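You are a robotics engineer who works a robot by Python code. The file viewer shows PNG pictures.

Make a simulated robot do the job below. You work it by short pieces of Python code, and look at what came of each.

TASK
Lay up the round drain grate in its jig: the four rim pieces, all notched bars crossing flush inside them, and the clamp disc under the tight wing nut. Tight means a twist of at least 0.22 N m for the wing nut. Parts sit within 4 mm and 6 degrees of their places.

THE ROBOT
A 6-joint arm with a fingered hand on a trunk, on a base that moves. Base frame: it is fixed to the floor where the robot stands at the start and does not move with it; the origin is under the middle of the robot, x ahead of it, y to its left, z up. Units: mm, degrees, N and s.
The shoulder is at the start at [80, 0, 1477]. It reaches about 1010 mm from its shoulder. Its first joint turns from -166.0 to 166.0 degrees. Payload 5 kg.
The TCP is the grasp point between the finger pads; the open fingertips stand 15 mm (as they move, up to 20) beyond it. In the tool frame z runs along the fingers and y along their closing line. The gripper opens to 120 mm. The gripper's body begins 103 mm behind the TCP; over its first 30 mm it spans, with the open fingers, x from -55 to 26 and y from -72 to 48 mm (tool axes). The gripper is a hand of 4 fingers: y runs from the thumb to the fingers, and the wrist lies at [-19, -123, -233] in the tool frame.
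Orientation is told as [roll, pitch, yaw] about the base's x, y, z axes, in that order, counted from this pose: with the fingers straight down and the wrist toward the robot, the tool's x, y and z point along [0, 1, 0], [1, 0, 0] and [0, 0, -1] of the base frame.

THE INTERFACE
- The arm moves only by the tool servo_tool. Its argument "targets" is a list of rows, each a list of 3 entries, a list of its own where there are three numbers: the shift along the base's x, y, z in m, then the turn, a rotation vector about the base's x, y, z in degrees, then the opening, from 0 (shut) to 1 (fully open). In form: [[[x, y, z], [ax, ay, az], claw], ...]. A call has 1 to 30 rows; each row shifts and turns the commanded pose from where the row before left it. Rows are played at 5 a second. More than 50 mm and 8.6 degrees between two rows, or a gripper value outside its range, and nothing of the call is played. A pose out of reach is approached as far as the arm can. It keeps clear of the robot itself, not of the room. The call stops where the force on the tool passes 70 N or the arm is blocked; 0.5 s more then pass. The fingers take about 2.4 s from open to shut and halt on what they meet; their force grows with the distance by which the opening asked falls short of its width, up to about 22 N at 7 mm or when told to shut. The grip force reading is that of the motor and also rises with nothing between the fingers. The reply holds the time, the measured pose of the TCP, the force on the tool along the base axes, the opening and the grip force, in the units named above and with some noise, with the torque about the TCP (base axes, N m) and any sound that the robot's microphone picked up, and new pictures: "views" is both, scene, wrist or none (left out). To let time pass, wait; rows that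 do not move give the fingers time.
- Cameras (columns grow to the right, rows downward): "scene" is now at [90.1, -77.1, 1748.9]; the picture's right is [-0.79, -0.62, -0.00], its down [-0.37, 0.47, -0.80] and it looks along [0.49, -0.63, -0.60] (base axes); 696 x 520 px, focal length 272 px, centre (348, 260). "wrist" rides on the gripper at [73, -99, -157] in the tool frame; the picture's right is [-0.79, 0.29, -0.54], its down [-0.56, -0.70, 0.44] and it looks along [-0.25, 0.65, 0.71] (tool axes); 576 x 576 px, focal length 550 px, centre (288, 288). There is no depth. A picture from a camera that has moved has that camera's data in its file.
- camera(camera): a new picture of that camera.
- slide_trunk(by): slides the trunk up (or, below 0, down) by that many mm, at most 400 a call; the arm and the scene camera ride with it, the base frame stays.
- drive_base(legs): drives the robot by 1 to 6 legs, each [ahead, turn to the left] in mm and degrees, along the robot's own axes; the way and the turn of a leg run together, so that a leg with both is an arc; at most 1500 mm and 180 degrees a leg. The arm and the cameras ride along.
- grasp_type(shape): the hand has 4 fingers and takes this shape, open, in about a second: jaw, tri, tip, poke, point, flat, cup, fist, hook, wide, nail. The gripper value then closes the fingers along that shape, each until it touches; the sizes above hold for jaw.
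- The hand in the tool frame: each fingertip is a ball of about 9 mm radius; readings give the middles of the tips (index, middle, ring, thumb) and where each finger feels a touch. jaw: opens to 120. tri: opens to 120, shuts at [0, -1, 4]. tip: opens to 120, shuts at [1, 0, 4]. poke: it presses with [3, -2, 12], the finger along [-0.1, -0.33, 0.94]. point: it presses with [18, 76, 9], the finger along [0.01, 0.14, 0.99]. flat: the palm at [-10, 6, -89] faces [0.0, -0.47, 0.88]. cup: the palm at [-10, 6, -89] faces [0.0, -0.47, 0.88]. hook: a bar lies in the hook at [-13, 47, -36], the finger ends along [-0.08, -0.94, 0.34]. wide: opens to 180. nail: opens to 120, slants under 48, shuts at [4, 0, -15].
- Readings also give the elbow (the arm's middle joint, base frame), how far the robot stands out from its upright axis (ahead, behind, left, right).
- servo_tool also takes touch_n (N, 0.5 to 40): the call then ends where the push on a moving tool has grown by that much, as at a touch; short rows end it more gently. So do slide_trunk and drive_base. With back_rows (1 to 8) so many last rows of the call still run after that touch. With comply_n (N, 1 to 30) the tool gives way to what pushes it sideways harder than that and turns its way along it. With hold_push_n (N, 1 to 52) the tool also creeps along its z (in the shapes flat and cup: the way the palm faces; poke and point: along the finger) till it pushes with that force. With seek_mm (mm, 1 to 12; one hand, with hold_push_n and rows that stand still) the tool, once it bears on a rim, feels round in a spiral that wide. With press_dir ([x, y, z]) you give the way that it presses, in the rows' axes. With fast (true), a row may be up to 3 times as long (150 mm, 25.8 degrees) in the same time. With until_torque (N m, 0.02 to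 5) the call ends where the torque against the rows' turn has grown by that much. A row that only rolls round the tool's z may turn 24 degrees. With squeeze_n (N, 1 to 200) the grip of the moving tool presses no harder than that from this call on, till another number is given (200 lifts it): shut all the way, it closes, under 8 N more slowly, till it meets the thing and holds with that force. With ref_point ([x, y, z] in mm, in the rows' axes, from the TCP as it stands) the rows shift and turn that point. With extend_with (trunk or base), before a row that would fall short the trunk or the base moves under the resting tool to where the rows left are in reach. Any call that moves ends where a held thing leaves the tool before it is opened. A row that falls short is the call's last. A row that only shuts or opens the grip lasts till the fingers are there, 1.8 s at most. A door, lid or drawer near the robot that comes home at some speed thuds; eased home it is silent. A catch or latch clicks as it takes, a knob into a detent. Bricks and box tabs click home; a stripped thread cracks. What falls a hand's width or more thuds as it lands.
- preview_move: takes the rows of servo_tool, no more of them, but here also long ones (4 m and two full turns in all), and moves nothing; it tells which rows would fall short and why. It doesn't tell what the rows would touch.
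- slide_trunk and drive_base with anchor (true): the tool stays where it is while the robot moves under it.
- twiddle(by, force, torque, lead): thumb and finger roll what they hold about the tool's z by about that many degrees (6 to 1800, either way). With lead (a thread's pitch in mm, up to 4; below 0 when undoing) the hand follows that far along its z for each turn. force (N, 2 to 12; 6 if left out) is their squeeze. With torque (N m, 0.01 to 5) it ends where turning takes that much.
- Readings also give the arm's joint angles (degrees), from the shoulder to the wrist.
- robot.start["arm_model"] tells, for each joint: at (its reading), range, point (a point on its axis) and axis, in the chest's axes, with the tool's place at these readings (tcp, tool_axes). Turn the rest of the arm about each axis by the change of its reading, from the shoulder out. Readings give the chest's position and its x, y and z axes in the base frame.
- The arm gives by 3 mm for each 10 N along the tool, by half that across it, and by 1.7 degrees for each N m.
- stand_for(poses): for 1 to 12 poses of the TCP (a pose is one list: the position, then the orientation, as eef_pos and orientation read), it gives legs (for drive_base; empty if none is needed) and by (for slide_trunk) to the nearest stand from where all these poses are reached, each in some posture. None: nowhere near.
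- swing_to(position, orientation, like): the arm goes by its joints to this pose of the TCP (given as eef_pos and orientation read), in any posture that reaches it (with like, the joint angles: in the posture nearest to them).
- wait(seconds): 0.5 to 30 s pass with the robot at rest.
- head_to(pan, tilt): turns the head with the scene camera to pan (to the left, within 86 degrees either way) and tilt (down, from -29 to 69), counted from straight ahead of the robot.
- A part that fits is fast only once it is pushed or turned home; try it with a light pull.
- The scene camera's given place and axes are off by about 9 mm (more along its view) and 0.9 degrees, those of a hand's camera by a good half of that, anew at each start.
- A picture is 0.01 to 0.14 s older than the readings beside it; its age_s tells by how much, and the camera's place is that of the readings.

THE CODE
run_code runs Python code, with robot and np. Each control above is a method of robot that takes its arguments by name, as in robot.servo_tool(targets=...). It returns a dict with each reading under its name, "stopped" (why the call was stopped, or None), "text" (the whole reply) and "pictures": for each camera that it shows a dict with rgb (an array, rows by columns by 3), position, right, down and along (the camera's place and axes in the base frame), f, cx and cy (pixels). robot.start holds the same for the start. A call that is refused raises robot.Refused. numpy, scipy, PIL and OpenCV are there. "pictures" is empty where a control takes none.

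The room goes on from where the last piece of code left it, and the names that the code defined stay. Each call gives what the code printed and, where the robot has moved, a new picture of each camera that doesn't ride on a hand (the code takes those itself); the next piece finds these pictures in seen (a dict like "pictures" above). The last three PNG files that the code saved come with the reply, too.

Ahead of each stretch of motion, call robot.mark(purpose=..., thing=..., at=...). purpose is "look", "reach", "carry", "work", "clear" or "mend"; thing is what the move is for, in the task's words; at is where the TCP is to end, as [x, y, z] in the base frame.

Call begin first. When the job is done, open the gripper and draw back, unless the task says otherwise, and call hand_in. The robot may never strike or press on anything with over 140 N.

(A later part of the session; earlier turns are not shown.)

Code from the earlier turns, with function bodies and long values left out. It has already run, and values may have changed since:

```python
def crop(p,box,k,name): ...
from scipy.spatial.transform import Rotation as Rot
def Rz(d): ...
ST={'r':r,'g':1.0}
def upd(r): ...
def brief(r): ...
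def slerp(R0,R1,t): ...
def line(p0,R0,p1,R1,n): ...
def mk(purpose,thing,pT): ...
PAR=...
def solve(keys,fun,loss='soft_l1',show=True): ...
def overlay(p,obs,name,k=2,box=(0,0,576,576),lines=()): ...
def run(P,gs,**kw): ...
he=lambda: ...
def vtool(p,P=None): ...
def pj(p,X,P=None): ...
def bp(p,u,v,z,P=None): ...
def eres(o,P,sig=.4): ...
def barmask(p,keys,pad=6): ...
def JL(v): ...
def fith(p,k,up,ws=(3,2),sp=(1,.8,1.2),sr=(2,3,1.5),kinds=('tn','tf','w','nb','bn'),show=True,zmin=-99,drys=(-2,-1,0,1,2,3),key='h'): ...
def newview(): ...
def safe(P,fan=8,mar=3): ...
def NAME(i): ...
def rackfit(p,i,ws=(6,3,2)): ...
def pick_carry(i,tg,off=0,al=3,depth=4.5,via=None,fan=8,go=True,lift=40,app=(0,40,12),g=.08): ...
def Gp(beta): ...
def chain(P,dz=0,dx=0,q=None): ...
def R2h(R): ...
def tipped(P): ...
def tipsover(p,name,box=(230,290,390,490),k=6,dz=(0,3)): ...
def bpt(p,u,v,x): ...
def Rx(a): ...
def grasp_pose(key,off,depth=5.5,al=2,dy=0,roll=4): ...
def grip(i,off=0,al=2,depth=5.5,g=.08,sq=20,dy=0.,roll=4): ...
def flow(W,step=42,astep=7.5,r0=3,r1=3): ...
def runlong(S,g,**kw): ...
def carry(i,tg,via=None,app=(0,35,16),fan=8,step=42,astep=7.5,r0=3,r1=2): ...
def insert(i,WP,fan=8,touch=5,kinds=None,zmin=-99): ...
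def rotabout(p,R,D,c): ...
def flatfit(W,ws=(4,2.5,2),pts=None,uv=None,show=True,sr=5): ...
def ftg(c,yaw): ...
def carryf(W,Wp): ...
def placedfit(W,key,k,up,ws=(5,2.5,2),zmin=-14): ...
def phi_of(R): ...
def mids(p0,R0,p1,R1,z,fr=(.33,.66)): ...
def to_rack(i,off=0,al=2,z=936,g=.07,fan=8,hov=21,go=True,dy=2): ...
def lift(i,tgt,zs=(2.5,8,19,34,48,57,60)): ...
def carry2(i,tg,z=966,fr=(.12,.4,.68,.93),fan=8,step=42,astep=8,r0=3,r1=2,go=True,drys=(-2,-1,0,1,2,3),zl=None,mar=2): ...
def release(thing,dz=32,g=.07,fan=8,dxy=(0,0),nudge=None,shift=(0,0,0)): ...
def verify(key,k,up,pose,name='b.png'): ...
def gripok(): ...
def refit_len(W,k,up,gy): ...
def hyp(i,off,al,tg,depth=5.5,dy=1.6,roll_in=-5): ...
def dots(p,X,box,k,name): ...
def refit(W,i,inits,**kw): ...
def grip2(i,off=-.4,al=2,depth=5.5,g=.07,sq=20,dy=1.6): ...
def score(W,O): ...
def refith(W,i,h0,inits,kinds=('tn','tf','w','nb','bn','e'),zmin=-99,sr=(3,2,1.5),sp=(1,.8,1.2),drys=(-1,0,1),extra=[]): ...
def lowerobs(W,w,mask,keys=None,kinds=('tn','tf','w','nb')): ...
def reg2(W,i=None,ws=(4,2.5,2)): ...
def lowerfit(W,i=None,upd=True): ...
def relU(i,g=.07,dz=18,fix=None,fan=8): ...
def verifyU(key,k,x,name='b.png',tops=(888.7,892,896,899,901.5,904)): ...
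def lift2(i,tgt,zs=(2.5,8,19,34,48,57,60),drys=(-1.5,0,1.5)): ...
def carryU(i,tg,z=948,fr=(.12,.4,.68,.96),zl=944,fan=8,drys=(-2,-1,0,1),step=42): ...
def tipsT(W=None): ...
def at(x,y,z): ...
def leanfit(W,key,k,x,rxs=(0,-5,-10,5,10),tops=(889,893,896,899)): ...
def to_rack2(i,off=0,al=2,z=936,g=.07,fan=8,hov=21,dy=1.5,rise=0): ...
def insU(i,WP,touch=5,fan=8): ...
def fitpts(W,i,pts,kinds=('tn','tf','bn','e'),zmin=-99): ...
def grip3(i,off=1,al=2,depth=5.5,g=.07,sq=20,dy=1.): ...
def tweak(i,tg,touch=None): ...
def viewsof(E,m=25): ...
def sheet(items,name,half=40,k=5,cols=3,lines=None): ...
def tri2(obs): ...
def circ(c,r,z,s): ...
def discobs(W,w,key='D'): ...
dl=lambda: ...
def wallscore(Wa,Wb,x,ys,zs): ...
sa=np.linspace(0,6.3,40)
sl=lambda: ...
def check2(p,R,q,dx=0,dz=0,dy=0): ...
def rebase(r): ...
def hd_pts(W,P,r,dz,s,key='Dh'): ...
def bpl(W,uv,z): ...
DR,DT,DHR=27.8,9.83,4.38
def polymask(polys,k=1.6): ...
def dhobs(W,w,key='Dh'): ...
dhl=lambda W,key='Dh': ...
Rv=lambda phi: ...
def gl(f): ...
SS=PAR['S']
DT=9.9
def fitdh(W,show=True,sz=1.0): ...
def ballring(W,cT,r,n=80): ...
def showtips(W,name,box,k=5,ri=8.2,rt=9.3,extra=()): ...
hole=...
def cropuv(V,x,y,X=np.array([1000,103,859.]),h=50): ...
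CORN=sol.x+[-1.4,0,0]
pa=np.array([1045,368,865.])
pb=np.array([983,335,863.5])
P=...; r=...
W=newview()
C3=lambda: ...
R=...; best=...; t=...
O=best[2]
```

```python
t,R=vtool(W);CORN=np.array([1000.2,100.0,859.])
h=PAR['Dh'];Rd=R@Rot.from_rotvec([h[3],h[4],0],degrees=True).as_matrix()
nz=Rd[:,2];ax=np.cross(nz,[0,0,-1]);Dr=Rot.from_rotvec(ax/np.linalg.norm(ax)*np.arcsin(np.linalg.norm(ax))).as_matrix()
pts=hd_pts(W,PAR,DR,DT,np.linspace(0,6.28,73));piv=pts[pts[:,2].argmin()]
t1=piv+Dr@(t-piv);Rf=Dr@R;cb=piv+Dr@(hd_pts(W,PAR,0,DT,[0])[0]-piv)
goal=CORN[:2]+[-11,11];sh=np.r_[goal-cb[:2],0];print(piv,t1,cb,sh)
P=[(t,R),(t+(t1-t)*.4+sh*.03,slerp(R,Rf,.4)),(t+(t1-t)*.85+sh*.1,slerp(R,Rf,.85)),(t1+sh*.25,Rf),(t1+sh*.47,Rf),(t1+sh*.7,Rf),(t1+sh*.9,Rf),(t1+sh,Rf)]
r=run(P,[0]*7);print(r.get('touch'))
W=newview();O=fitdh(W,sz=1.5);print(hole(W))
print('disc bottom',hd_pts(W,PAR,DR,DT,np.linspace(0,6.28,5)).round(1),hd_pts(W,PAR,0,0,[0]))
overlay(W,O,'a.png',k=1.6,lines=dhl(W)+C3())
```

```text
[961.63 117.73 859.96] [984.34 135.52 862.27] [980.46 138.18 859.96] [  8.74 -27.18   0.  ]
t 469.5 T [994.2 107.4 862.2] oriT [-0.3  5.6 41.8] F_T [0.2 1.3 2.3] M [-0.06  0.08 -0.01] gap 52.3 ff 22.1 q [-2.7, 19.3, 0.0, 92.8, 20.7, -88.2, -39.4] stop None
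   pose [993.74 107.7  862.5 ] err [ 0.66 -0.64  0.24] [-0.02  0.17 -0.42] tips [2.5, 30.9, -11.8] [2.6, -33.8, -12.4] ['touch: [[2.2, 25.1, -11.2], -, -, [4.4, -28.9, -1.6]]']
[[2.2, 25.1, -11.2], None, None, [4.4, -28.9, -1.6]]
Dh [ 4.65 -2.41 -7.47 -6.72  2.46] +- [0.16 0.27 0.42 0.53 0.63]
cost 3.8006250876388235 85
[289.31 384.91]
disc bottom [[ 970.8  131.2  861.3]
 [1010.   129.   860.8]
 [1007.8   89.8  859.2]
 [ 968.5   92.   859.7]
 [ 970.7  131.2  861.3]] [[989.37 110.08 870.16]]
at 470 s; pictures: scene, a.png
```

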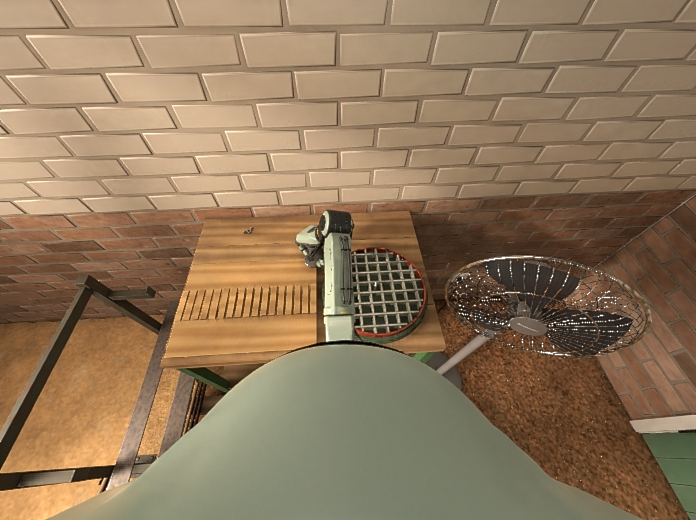

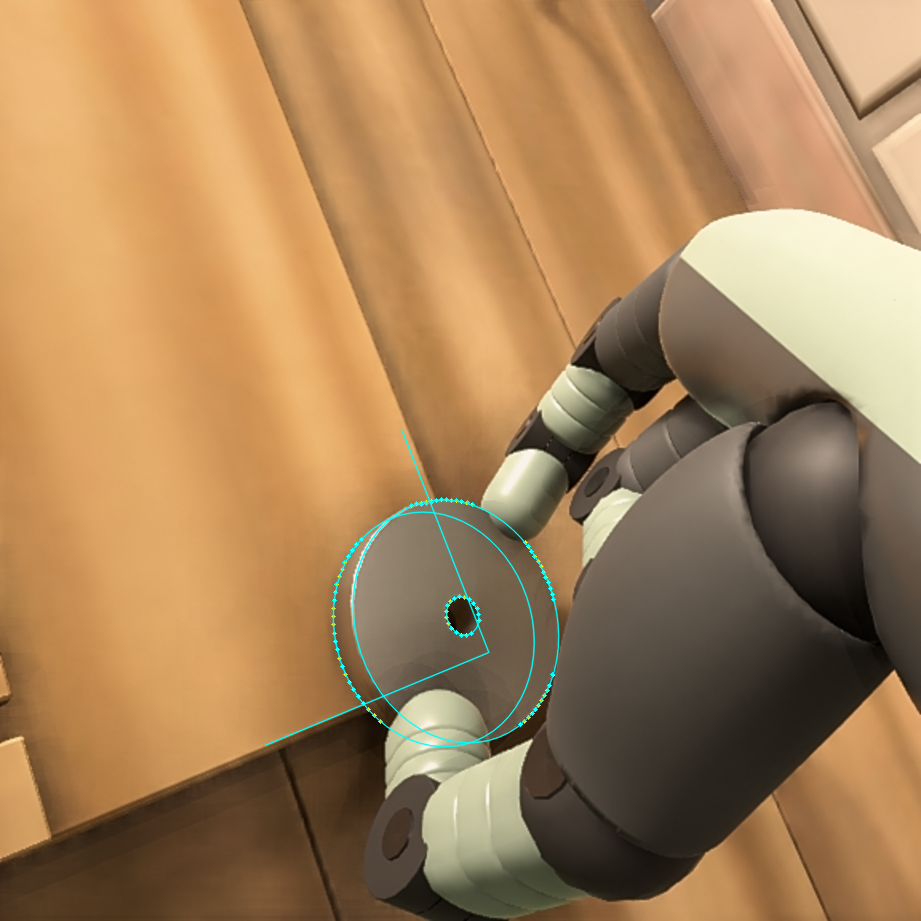

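```python
t,R=ST['pose'];cD=hd_pts(W,PAR,0,0,[0])[0];PAR['D'][:3]=[cD[0],cD[1],869.2]
R5=Rv(35);u=R5[:,1]
pu=np.r_[cD[:2]+9*u[:2],899]
mk('mend','clamp disc',[cD[0],cD[1],868.5])
P=[(t,R),(t,R),(t,R),(t+[0,0,3],R),(t+(pu-t)*[.2,.2,.4],slerp(R,R5,.3)),(t+(pu-t)*[.7,.7,.8],slerp(R,R5,.75)),(pu,R5)]
safe(P)
r=run(P,[.5,.5,.52,.6,.68,.76])
r=upd(robot.grasp_type(shape='tri'));brief(r)
W=newview();ST['pose']=W['tp']
HM=~polymask([[(420,470),(430,400),(560,270),(800,180),(921,230),(921,720),(650,921),(290,921),(310,820),(500,690),(520,640),(560,560),(480,500)]])
d0=PAR['D'].copy()
for w in (4,2):
    O=discobs(W,w);solve(['D'],lambda P:[eres(o,P) for o in O]+[(P['D']-d0)/[5,5,.6,.1,.2,.1]],show=w<3)
overlay(W,[],'a.png',k=1.6,lines=dl()+C3());print(tipsT())
```

```text
vet: joint margin 26 fan 230 ikerr 0.0
t 472.0 T [996.8 116.1 898.4] oriT [-0.1  0.1 35.4] F_T [ 1.1  0.1 -1.3] M [-0.03  0.01 -0.02] gap 88.2 ff 0.1 q [-2.9, 17.2, 0.0, 100.5, 20.9, -86.8, -31.9] stop None
   pose [996.49 116.48 898.66] err [-0.25  1.24 -0.34] [-0.13  0.02  0.41] tips [-0.3, 54.5, 5.4] [0.4, -54.1, 4.1] []
t 472.9 T [996.7 115.8 898.3] oriT [-0.1  0.1 35.4] F_T [0.  0.2 0.2] M [0.01 0.   0.03] gap 112.1 ff 0.0 q [-2.9, 17.2, 0.0, 100.5, 20.9, -86.8, -32.0] stop None
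D [989.18 111.01 869.28  27.77  10.05   4.46] +- [0.32 0.08 0.49 0.08 0.18 0.06]
cost 3.6396397682845336 64
[[1044.83  163.95  894.06]
 [1055.79  144.75  893.6 ]
 [1008.72   85.38  963.47]
 [ 939.17   77.7   896.71]]
at 473 s; pictures: scene, a.png
```

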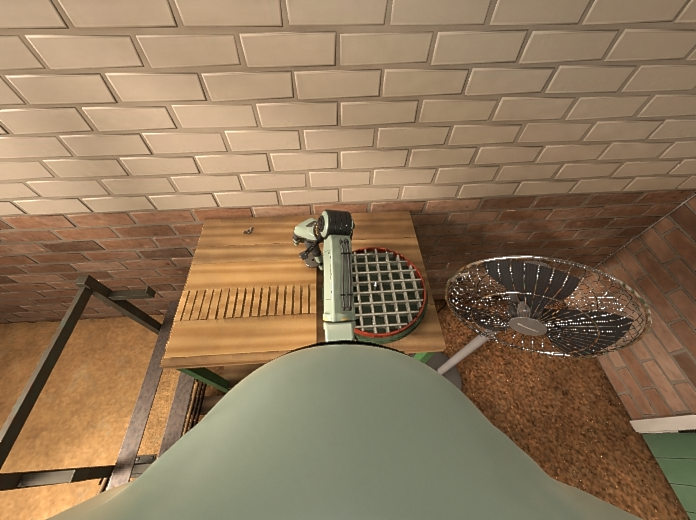

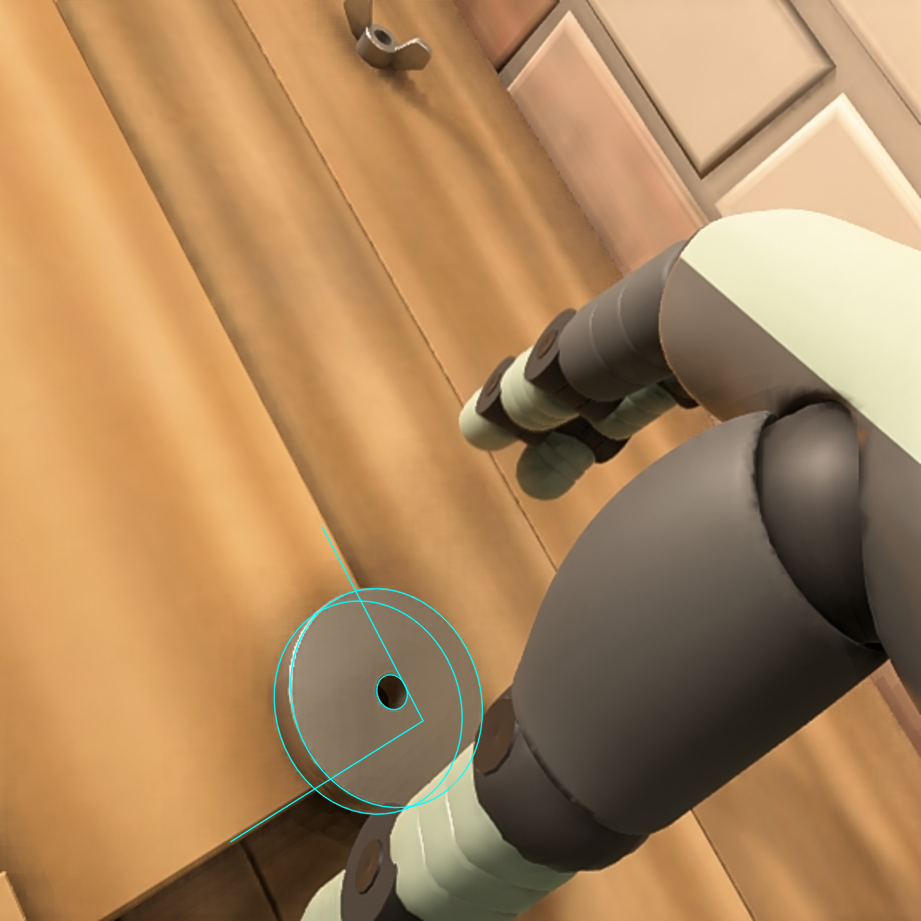

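```python
t,R=ST['pose'];D=PAR['D'];R5=Rv(35.3)
p1=np.array([D[0],D[1],869.6])-R5@np.array([0,1.2,-.9]);print(p1)
mk('reach','clamp disc',p1)
P=[(t,R),(t+(p1-t)*[.35,.35,.08],R5),(t+(p1-t)*[.8,.8,.3],R5),(t+(p1-t)*[1,1,.6],R5),(t+(p1-t)*[1,1,.88],R5),(p1,R5)]
r=run(P,[.86,.78,.70,.62,.55],touch_n=6)
W=newview()
HMd=~polymask([[(425,500),(440,440),(560,300),(800,200),(921,250),(921,720),(650,880),(480,880),(350,790),(360,730),(400,700),(520,672),(520,640),(540,575),(510,555),(490,515),(450,510)]])
t,R=vtool(W);PAR['Dh']=np.r_[R.T@(D[:3]-t),0,0];print(PAR['Dh']);O=fitdh(W,sz=2)
overlay(W,O,'a.png',k=1.6,lines=dhl(W)+C3());print(ST['r']['fingertips'])
```

```text
[988.2  110.32 868.7 ]
t 475.1 T [988.3 109.5 867.3] oriT [ 0.1 -0.1 35.1] F_T [ 0.2  0.7 -0.3] M [-0.01  0.01  0.  ] gap 65.7 ff 0.2 q [-2.0, 14.7, 0.0, 98.7, 21.6, -82.9, -33.9] stop None
   pose [988.15 109.74 868.04] err [-0.05 -0.58 -0.66] [ 0.17 -0.01 -0.2 ] tips [11.1, 42.4, 5.3] [0.1, -42.5, 3.7] []
[ 0.45  1.58 -1.24  0.    0.  ]
Dh [ 0.99  1.08 -1.18  0.55  0.09] +- [0.25 0.43 0.69 0.59 0.75]
cost 6.195138470042517 70
[[11.1, 42.4, 5.3], [-11.0, 41.9, 4.6], [-33.5, -9.1, -66.0], [0.1, -42.5, 3.7]]
at 475 s; pictures: scene, a.png
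```

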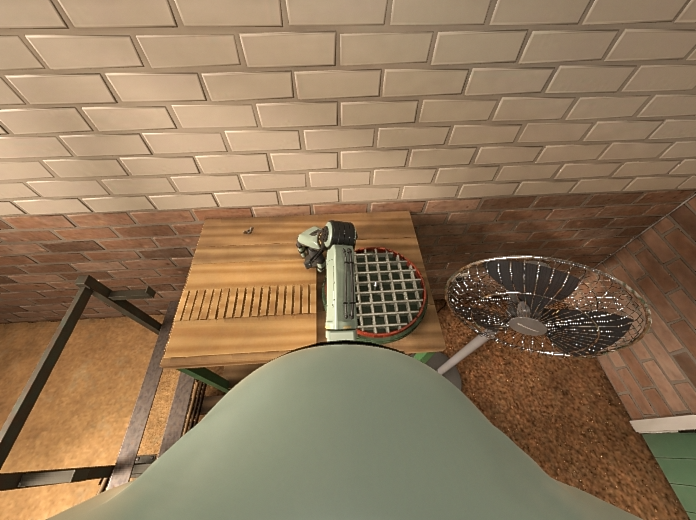

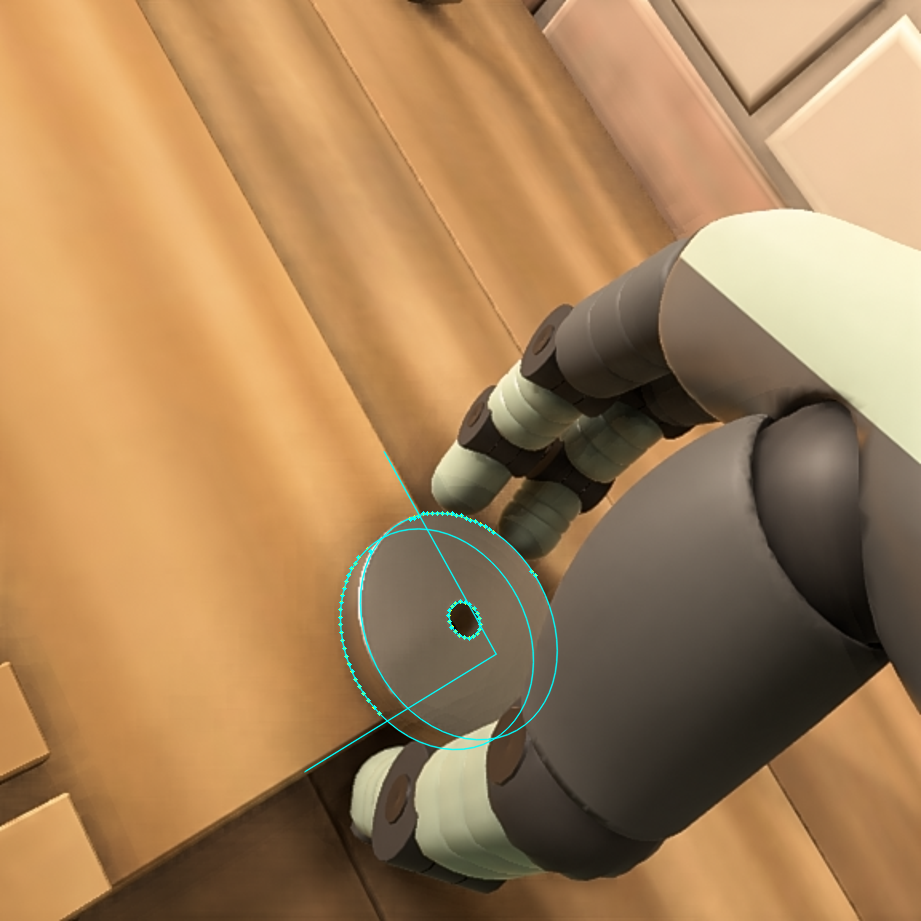

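```python
P=[ST['pose']]*3
r=run(P,[0,0],squeeze_n=20);print(r.get('touch'),r['fingertips'])
W=newview()
HMd=~polymask([[(415,520),(430,450),(560,300),(800,200),(921,250),(921,720),(650,880),(480,860),(360,780),(365,720),(400,690),(510,680),(520,640),(540,590),(500,575),(480,540),(445,535)]])
O=fitdh(W,sz=2);PAR['Dh_tab']=PAR['Dh'].copy()
overlay(W,O,'a.png',k=4,box=(190,280,400,500),lines=dhl(W))
```

```text
t 476.8 T [988.3 110.2 867.1] oriT [ 0.1 -0.2 35. ] F_T [ 0.7 -0.2 -0.8] M [ 0.02 -0.05 -0.02] gap 45.4 ff 20.3 q [-2.0, 14.6, 0.0, 98.8, 21.6, -82.8, -33.8] stop None
   pose [988.03 110.19 867.84] err [-0.12  0.45 -0.2 ] [ 0.05 -0.05 -0.09] tips [10.5, 33.4, 5.3] [-0.4, -34.3, 3.4] ['mean force: [0.31, -0.29, -0.04]', 'touch: [[11.1, 27.2, 4.7], [-9.0, 26.1, 4.6], -, [1.9, -26.8, 2.7]]']
[[11.1, 27.2, 4.7], [-9.0, 26.1, 4.6], None, [1.9, -26.8, 2.7]] [[10.5, 33.4, 5.3], [-11.0, 32.7, 4.7], [-32.5, -6.7, -73.7], [-0.4, -34.3, 3.4]]
Dh [ 0.95  0.86 -1.1   1.65 -1.9 ] +- [0.28 0.48 0.75 1.43 1.19]
cost 5.871955468633941 49
at 477 s; pictures: scene, a.png
```

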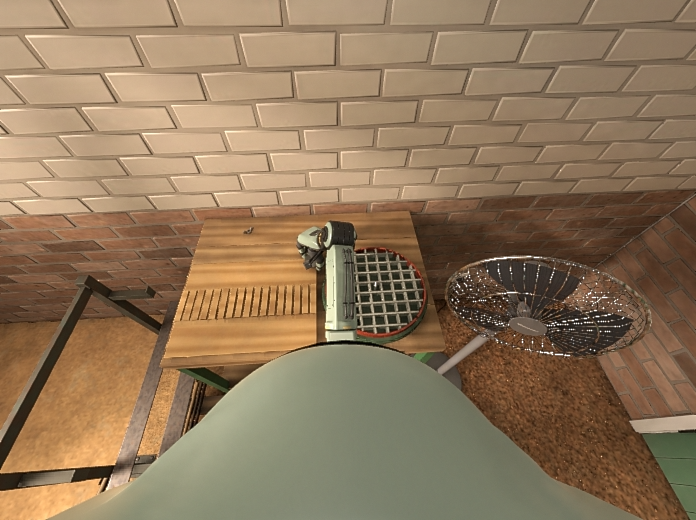

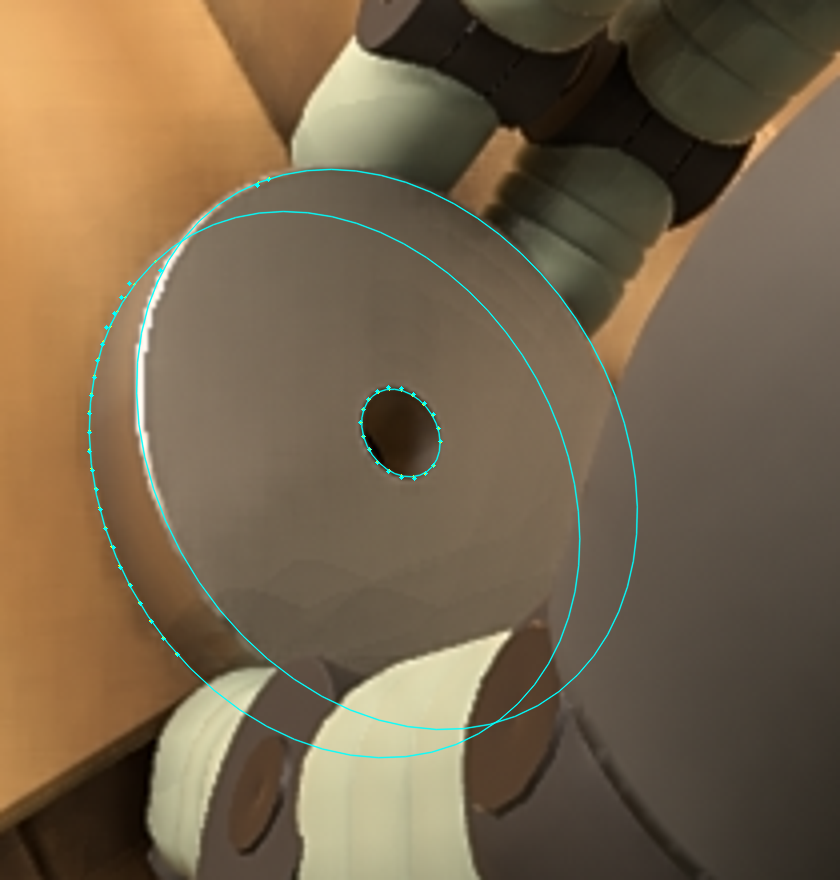

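```python
HMd=~polymask([[(530,560),(600,300),(800,200),(921,250),(921,720),(650,880),(480,860),(360,780),(365,720),(400,700),(450,705),(510,685),(520,640),(543,590)]])
O=fitdh(W,sz=2);PAR['Dh_tab']=PAR['Dh'].copy()
t,R=ST['pose'];R1=Rv(0);hD=PAR['Dh'][:3]
p1=np.array([SS[0]-1.2,SS[1],943])-R1@hD
mk('carry','clamp disc',[p1[0],p1[1],892])
P=flow([(t,R),(t+[0,0,30],R),(t+[-12,-18,56],slerp(R,R1,.1)),(np.r_[(t+(p1-t)*.5)[:2],940],slerp(R,R1,.5)),(p1,R1)],step=22,astep=5,r0=4,r1=4);safe(P);print(len(P))
r=run(P,[0]*(len(P)-1));print(r.get('touch'))
W=newview();O=fitdh(W,sz=1.0);print(hole(W),hole(W,'Dh_tab'))
overlay(W,O,'a.png',k=1.6,lines=dhl(W)+sl())
```

```text
Dh [ 0.96  0.88 -1.1   0.8  -0.95] +- [0.25 0.44 0.7  0.58 0.72]
cost 7.333899642814938 78
vet: joint margin 18 fan 117 ikerr 0.0
18
t 480.7 T [858.4 -85.8 942.4] oriT [-0.4  0.2 -0. ] F_T [-0.2 -0.1 -1.9] M [-0.04  0.01  0.  ] gap 45.1 ff 20.0 q [21.1, 2.5, 0.0, 128.8, 14.6, -96.8, -19.0] stop None
   pose [858.84 -85.68 942.52] err [-0.36  0.94  0.62] [-0.39  0.13  0.03] tips [12.0, 31.7, 5.5] [-0.4, -34.3, 3.4] ['touch: [[10.1, 24.8, 5.4], [-9.8, 24.8, 4.5], -, [1.8, -27.3, 3.0]]']
[[10.1, 24.8, 5.4], [-9.8, 24.8, 4.5], None, [1.8, -27.3, 3.0]]
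Dh [ 1.45  0.15 -1.65  1.09  0.07] +- [0.24 0.42 0.68 0.58 0.66]
cost 8.004921458191866 75
[289.55 388.56] [290.3  388.08]
at 481 s; pictures: scene, a.png
```

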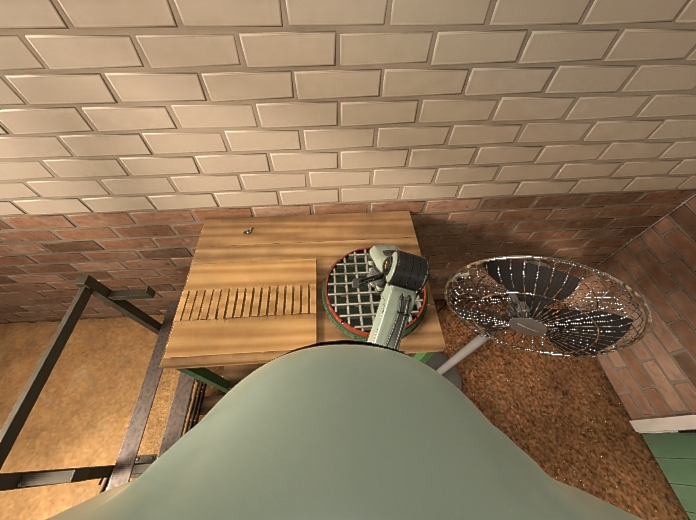

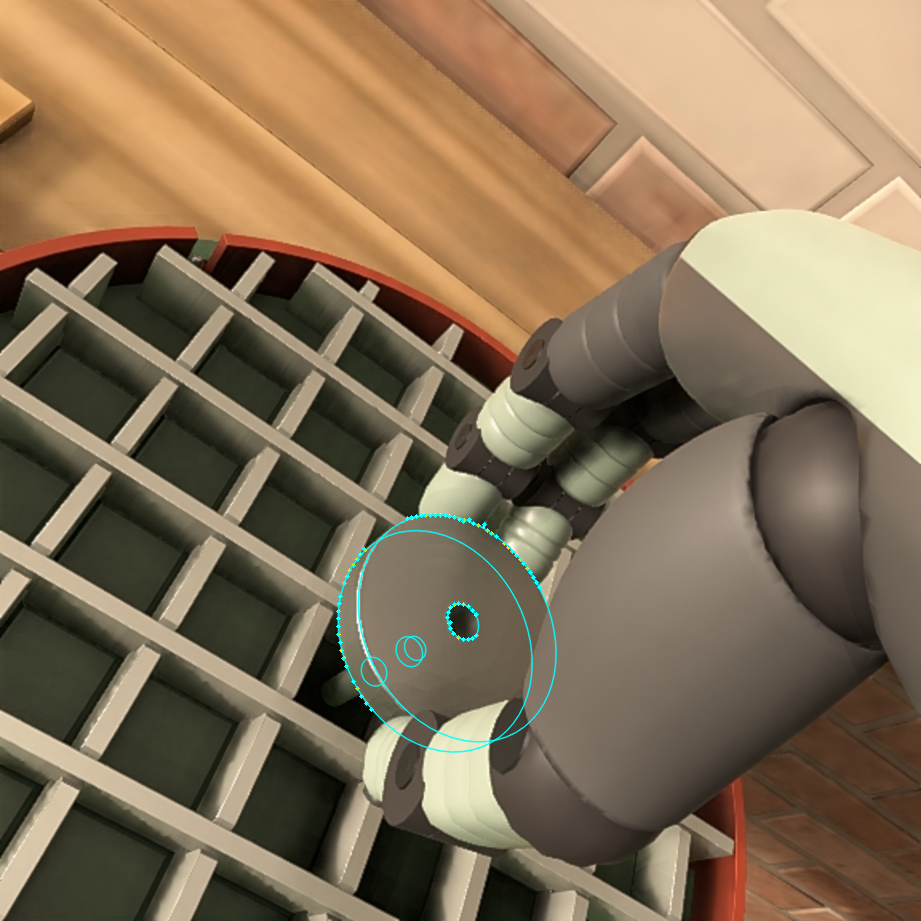

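```python
HM=~polymask([[(325,640),(345,540),(410,495),(440,430),(520,320),(690,220),(800,195),(921,230),(921,700),(660,860),(570,880),(470,865),(380,835),(352,780),(350,720)]])
HMdisc=HM.copy()
PAR[W['key']]=np.array([1.4,0,0,0,0,0.])
O2=reg2(W,ws=(6,4,2.5,2))
cb=hd_pts(W,PAR,0,DT,[0])[0];print('hole bottom',cb,'stud',PAR['S'],'tool',vtool(W)[0])
overlay(W,O2,'a.png',k=1.6,lines=dhl(W)+sl()+[circ(PAR['S'],4,864,sa)])
```

```text
reg [ 0.13 -0.53 -0.24 -0.06  0.04  0.02] [] [('L18', 'tn', 43, 0.4), ('L18', 'tf', 43, -0.1), ('L90', 'tn', 37, -0.1), ('L90', 'tf', 35, 0.4), ('R90', 'tn', 2, 0.2), ('R90', 'tf', 1, 0.4), ('R18', 'tn', 6, -0.0), ('R18', 'tf', 5, 0.0), ('L126', 'tn', 14, -0.2), ('L126', 'tf', 12, 0.3), ('R126', 'tn', 6, 0.2), ('R126', 'tf', 8, -0.0), ('L54', 'tn', 51, -0.1), ('L54', 'tf', 56, -0.7), ('R54', 'tn', 4, 0.2), ('R54', 'tf', 4, -0.1), ('U+54', 'tn', 48, -0.3), ('U+54', 'tf', 49, 0.0), ('U+18', 'tn', 47, -0.0), ('U+18', 'tf', 45, 0.3), ('U+126', 'tn', 28, -0.3), ('U+126', 'tf', 27, 0.3), ('U-54', 'tn', 36, -0.1), ('U-54', 'tf', 42, 0.1), ('U+90', 'tn', 42, -0.1), ('U+90', 'tf', 43, 0.4), ('U-18', 'tn', 50, -0.1), ('U-18', 'tf', 51, 0.1)]
hole bottom [858.91 -84.81 934.03] stud [861.28 -85.65 918.16] tool [858.97 -86.2  942.29]
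at 481 s; pictures: a.png
```

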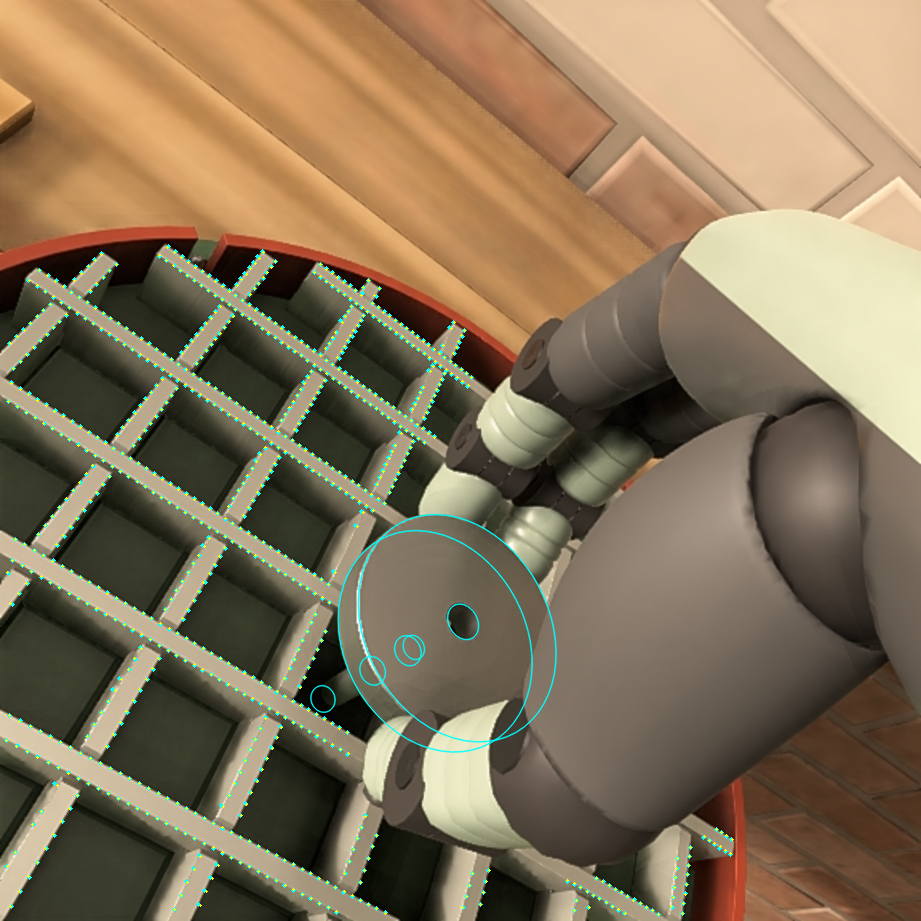

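```python
t,R=vtool(W);R1=Rv(0)@Rx(-.5)
hb=np.array([1.25,.25,8.5])
p1=np.array([SS[0],SS[1],888.4])-R1@hb;print(t,p1)
pa=np.r_[p1[:2],936]
P=[(t,R),(np.r_[p1[:2],940],R1),(pa,R1)]+line(pa,R1,np.r_[p1[:2],897],R1,8)
r=run(P,[0]*(len(P)-1),touch_n=3);print(r.get('touch'))
W=newview();O=fitdh(W,sz=.7);O2=reg2(W);print(hole(W),'hole bottom',hd_pts(W,PAR,0,DT,[0])[0])
overlay(W,[],'a.png',k=1.6,lines=dhl(W)+sl())
```

```text
[858.97 -86.2  942.29] [860.95 -86.9  896.9 ]
t 483.2 T [861.2 -87.7 906.3] oriT [ 0.4 -0.8  0.2] F_T [-0.4  0.4 -2.1] M [0.   0.   0.02] gap 45.1 ff 19.9 q [21.8, -0.5, 0.0, 124.6, 15.8, -89.4, -21.0] stop stopped in row 10: the force on the tool changed by as much as was asked; the commanded pose now lies on the row's line, as far along as the tool got
   pose [861.38 -87.05 906.01] err [ 0.42 -0.15  9.01] [ 0.4  -0.24  0.14] tips [12.0, 33.2, 4.6] [0.8, -34.0, 2.6] ['touch: [[11.1, 26.8, 5.4], [-8.9, 25.4, 4.8], -, [3.0, -26.6, 3.2]]', "stopped in row 10: the force on the tool changed by as much as was asked; the commanded pose now lies on the row's line, as far along as the tool got"]
[[11.1, 26.8, 5.4], [-8.9, 25.4, 4.8], None, [3.0, -26.6, 3.2]]
Dh [ 2.71 -1.66 -4.3   2.22  0.54] +- [0.34 0.71 1.09 0.7  0.7 ]
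cost 24.242526635022422 74
reg [-0.53  0.11 -0.88 -0.05  0.07 -0.03] [] [('L18', 'tn', 38, 0.1), ('L18', 'tf', 27, 0.0), ('L90', 'tn', 40, -0.2), ('L90', 'tf', 37, 0.5), ('R90', 'tn', 2, 0.3), ('R90', 'tf', 3, 0.2), ('R18', 'tn', 2, -0.0), ('R18', 'tf', 2, -0.0), ('L126', 'tn', 14, -0.1), ('L126', 'tf', 14, 0.3), ('R126', 'tn', 9, 0.3), ('R126', 'tf', 10, 0.0), ('L54', 'tn', 44, -0.1), ('L54', 'tf', 56, -0.8), ('R54', 'tn', 2, 0.2), ('R54', 'tf', 3, -0.1), ('U+54', 'tn', 47, -0.4), ('U+54', 'tf', 47, 0.1), ('U+18', 'tn', 50, -0.0), ('U+18', 'tf', 50, 0.3), ('U+126', 'tn', 26, -0.3), ('U+126', 'tf', 24, 0.3), ('U-54', 'tn', 39, 0.0), ('U-54', 'tf', 45, 0.1), ('U+90', 'tn', 40, -0.1), ('U+90', 'tf', 40, 0.4), ('U-18', 'tn', 46, -0.1), ('U-18', 'tf', 46, 0.1)]
[289.39 388.63] hole bottom [858.86 -84.1  899.54]
at 483 s; pictures: scene, a.png
```

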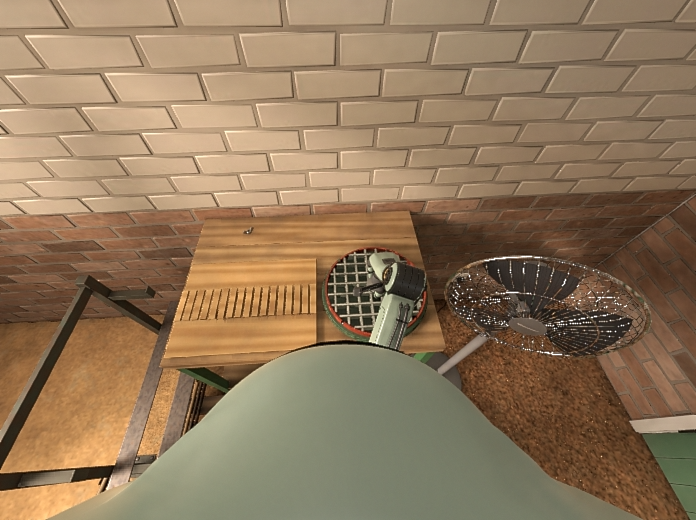

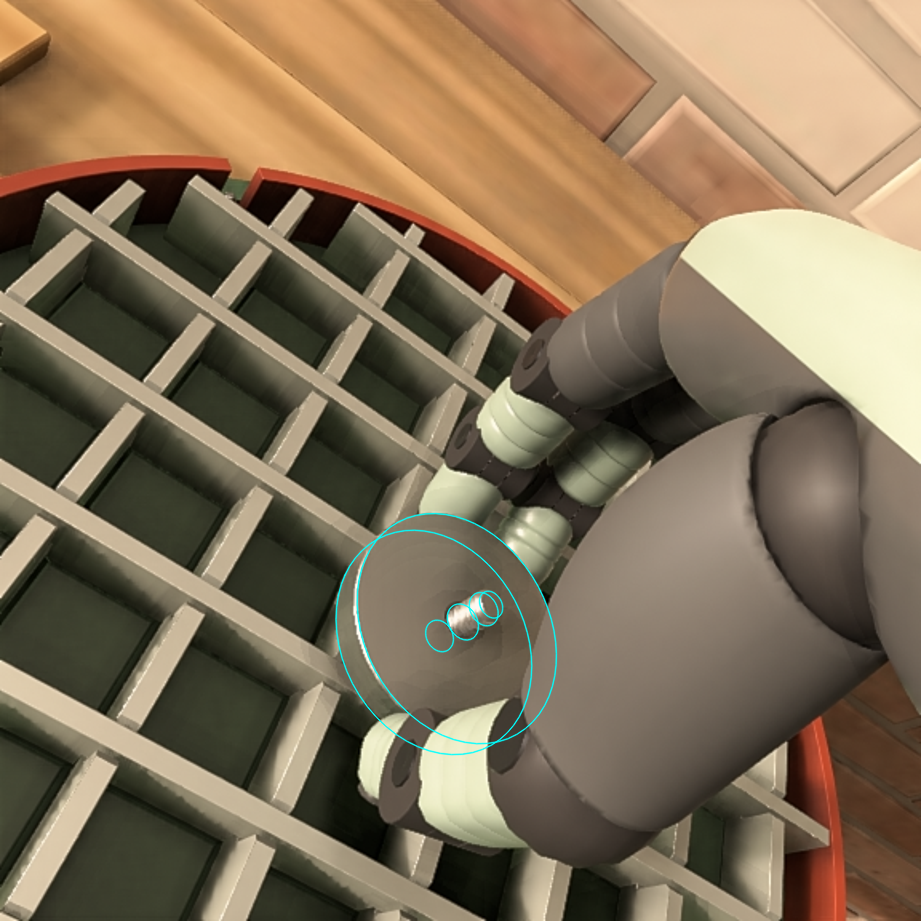

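```python
t,R=ST['pose']
P=[(t,R)]+[(t-[0,0,1.2],R)]*5
r=run(P,[0]*5,squeeze_n=2);print(r.get('touch'))
t,R=ST['pose']
mk('clear','clamp disc',[t[0],t[1],950])
P=[(t,R),(t,R),(t+[0,0,5],R),(t+[0,0,17],R),(t+[0,0,33],R),(t+[2,4,44],R)]
r=run(P,[.52,.58,.66,.74,.82],squeeze_n=12)
r=upd(robot.grasp_type(shape='nail'));brief(r)
W=newview();ST['pose']=W['tp']
HM=~polymask([[(465,470),(480,400),(560,270),(800,180),(921,230),(921,720),(650,921),(290,921),(310,820),(490,690),(520,600),(560,520),(520,480)]]);HMopen=HM.copy()
O2=reg2(W)
PAR['D'][:]=[SS[0],SS[1],898.4,27.8,9.95,4.45];d0=PAR['D'].copy()
for w in (4,2):
    O=discobs(W,w)[:2];solve(['D'],lambda P:[eres(o,P) for o in O]+[(P['D']-d0)/[3,3,2,.05,.1,.01]],show=w<3)
overlay(W,[],'a.png',k=1.6,lines=dl()+sl());Wdisc=W
```

```text
t 484.7 T [861.5 -88.4 904.7] oriT [ 0.4 -0.9  0.2] F_T [-0.2  1.  -0.7] M [-0.08  0.01 -0.05] gap 47.5 ff 2.5 q [21.8, -0.7, 0.0, 124.5, 15.8, -89.1, -21.1] stop None
   pose [861.43 -87.56 903.99] err [ 0.06 -0.51 -0.82] [ 0.   -0.1  -0.02] tips [11.1, 32.5, 4.9] [0.0, -36.6, 4.0] ['mean force: [0.25, -0.02, -0.78]', 'touch: [[10.1, 25.7, 6.4], [-11.7, 27.3, 9.3], -, [1.5, -27.8, 3.9]]']
[[10.1, 25.7, 6.4], [-11.7, 27.3, 9.3], None, [1.5, -27.8, 3.9]]
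t 487.0 T [863.9 -83.4 947.9] oriT [ 0.4 -0.9  0.2] F_T [-0.4  0.4 -0.6] M [ 0.01  0.   -0.01] gap 92.2 ff 0.0 q [21.0, 2.9, 0.0, 129.0, 15.5, -96.7, -18.3] stop None
   pose [863.7  -82.96 948.28] err [0.27 0.6  0.29] [-0.03 -0.02  0.05] tips [10.9, 54.6, 4.9] [-0.2, -55.5, 4.0] []
t 487.9 T [863.7 -83.7 947.6] oriT [ 0.4 -0.9  0.2] F_T [ 0.4 -0.3 -0.5] M [-0.01  0.03  0.02] gap 116.0 ff 0.1 q [21.0, 2.9, 0.0, 129.0, 15.5, -96.7, -18.3] stop None
reg [-0.57  0.05 -0.57 -0.04  0.05 -0.03] [] [('L18', 'tn', 39, 0.5), ('L18', 'tf', 42, -0.1), ('L90', 'tn', 37, -0.2), ('L90', 'tf', 34, 0.5), ('R18', 'tn', 16, -0.3), ('R18', 'tf', 21, -0.2), ('L126', 'tn', 14, -0.2), ('L126', 'tf', 12, 0.4), ('R126', 'tn', 1, 0.2), ('R126', 'tf', 2, -0.3), ('L54', 'tn', 50, -0.0), ('L54', 'tf', 54, -0.8), ('U+54', 'tn', 70, -0.4), ('U+54', 'tf', 70, 0.0), ('U+18', 'tn', 43, -0.1), ('U+18', 'tf', 45, 0.2), ('U+126', 'tn', 30, -0.2), ('U+126', 'tf', 28, 0.4), ('U-54', 'tn', 29, 0.1), ('U-54', 'tf', 31, 0.1), ('U+90', 'tn', 64, -0.1), ('U+90', 'tf', 63, 0.3), ('U-18', 'tn', 32, -0.1), ('U-18', 'tf', 32, 0.0)]
D [861.1  -85.75 898.34  27.8    9.95   4.45] +- [0.34 0.21 0.63 0.05 0.1  0.01]
cost 4.745537891901355 50
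at 488 s; pictures: scene, a.png
```

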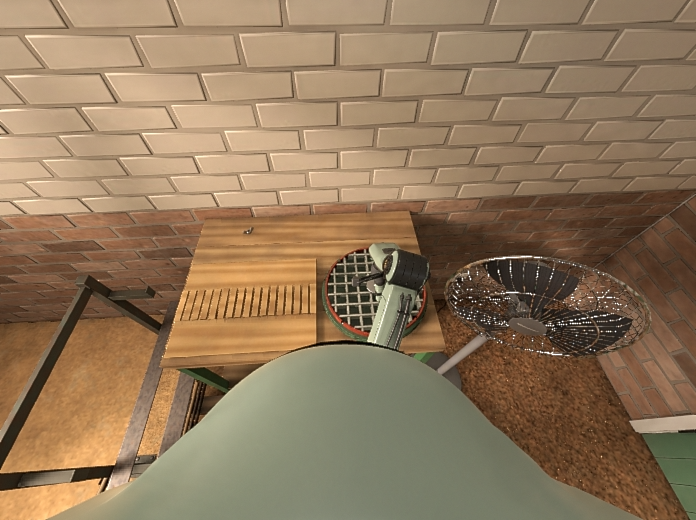

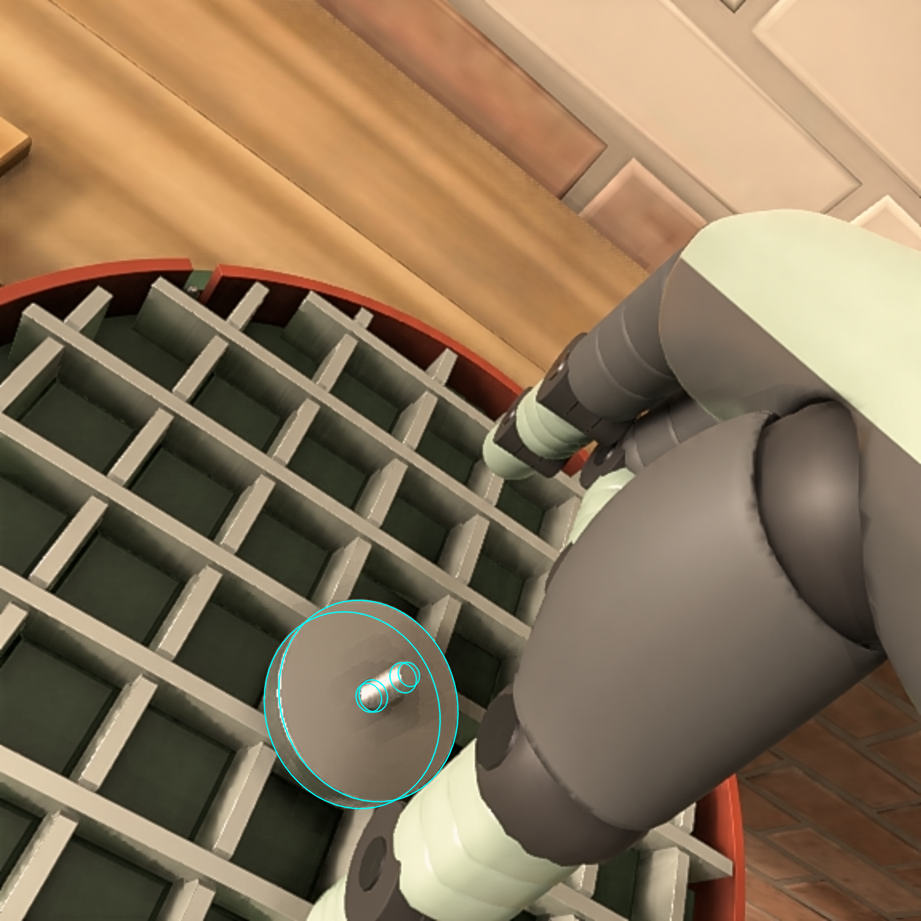

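```python
t,R=ST['pose'];NP=np.array([1140.6,348.4,849.1]);R1=Rv(35)@Rx(-.3)
p1=NP-R1@np.array([3.3,0,0]);p1[2]=874
mk('reach','wing nut',[p1[0],p1[1],844])
P=flow([(t,R),(np.r_[(t+(p1-t)*.45)[:2],935],slerp(R,R1,.5)),(np.r_[(t+(p1-t)*.92)[:2],895],R1),(p1,R1)],step=44,r0=2,r1=4);safe(P);n=len(P)-1;print(n)
g=np.maximum(.235,.95-.07*np.arange(1,n+1));print(g[-4:])
r=run(P,list(g))
W=newview();Wn1=W;print(tipsT(),ST['r']['fingertips'])
WING=np.array([(8.5,2),(20.2,11),(20.7,17.3),(18.5,19.5),(12.4,19.3),(7.3,10.3)])
def nutloc(sides=(1,-1),th=2.15):
    s=np.linspace(0,2*np.pi,40);L=[np.c_[8*np.cos(s),8*np.sin(s),10.3+0*s],np.c_[8*np.cos(s),8*np.sin(s),0*s],np.c_[4.2*np.cos(s),4.2*np.sin(s),10.3+0*s]]
    for a in sides:
        for b in(1,-1): L.append(np.c_[a*WING[:,0],b*th+0*WING[:,0],WING[:,1]])
    return L
nl=lambda N:[l@Rz(N[3]).T+N[:3] for l in nutloc()]
PAR['N0']=PAR['N'].copy();PAR['N']=np.r_[NP,125]
uv=pj(W,NP+[0,0,10]).astype(int);print(uv)
overlay(W,[],'a.png',k=6,box=(uv[0]-80,uv[1]-80,uv[0]+80,uv[1]+80),lines=nl(PAR['N']))
crop(W,(uv[0]-80,uv[1]-80,uv[0]+80,uv[1]+80),6,'b.png')
```

```text
vet: joint margin 18 fan 120 ikerr 0.0
15
[0.23 0.23 0.23 0.23]
t 491.4 T [1142.3  345.8  874.1] oriT [ 0.   0.  34.7] F_T [ 0.1 -0.1 -0.1] M [-0.01 -0.01  0.02] gap 28.8 ff 0.1 q [-23.6, 45.3, 0.0, 47.8, 10.8, -57.5, -18.1] stop None
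   pose [1142.04  345.71  874.21] err [-0.46  0.01  0.21] [-0.14  0.19 -0.27] tips [3.9, 23.6, -15.1] [4.0, -23.6, -16.7] []
[[1159.2   362.35  889.33]
 [1145.17  333.9   930.51]
 [1153.91  314.77  939.3 ]
 [1120.35  335.54  890.88]] [[3.9, 23.6, -15.1], [-11.5, -4.1, -56.3], [-32.2, -7.8, -65.1], [4.0, -23.6, -16.7]]
[263 399]
at 491 s; pictures: scene, a.png, b.png
```

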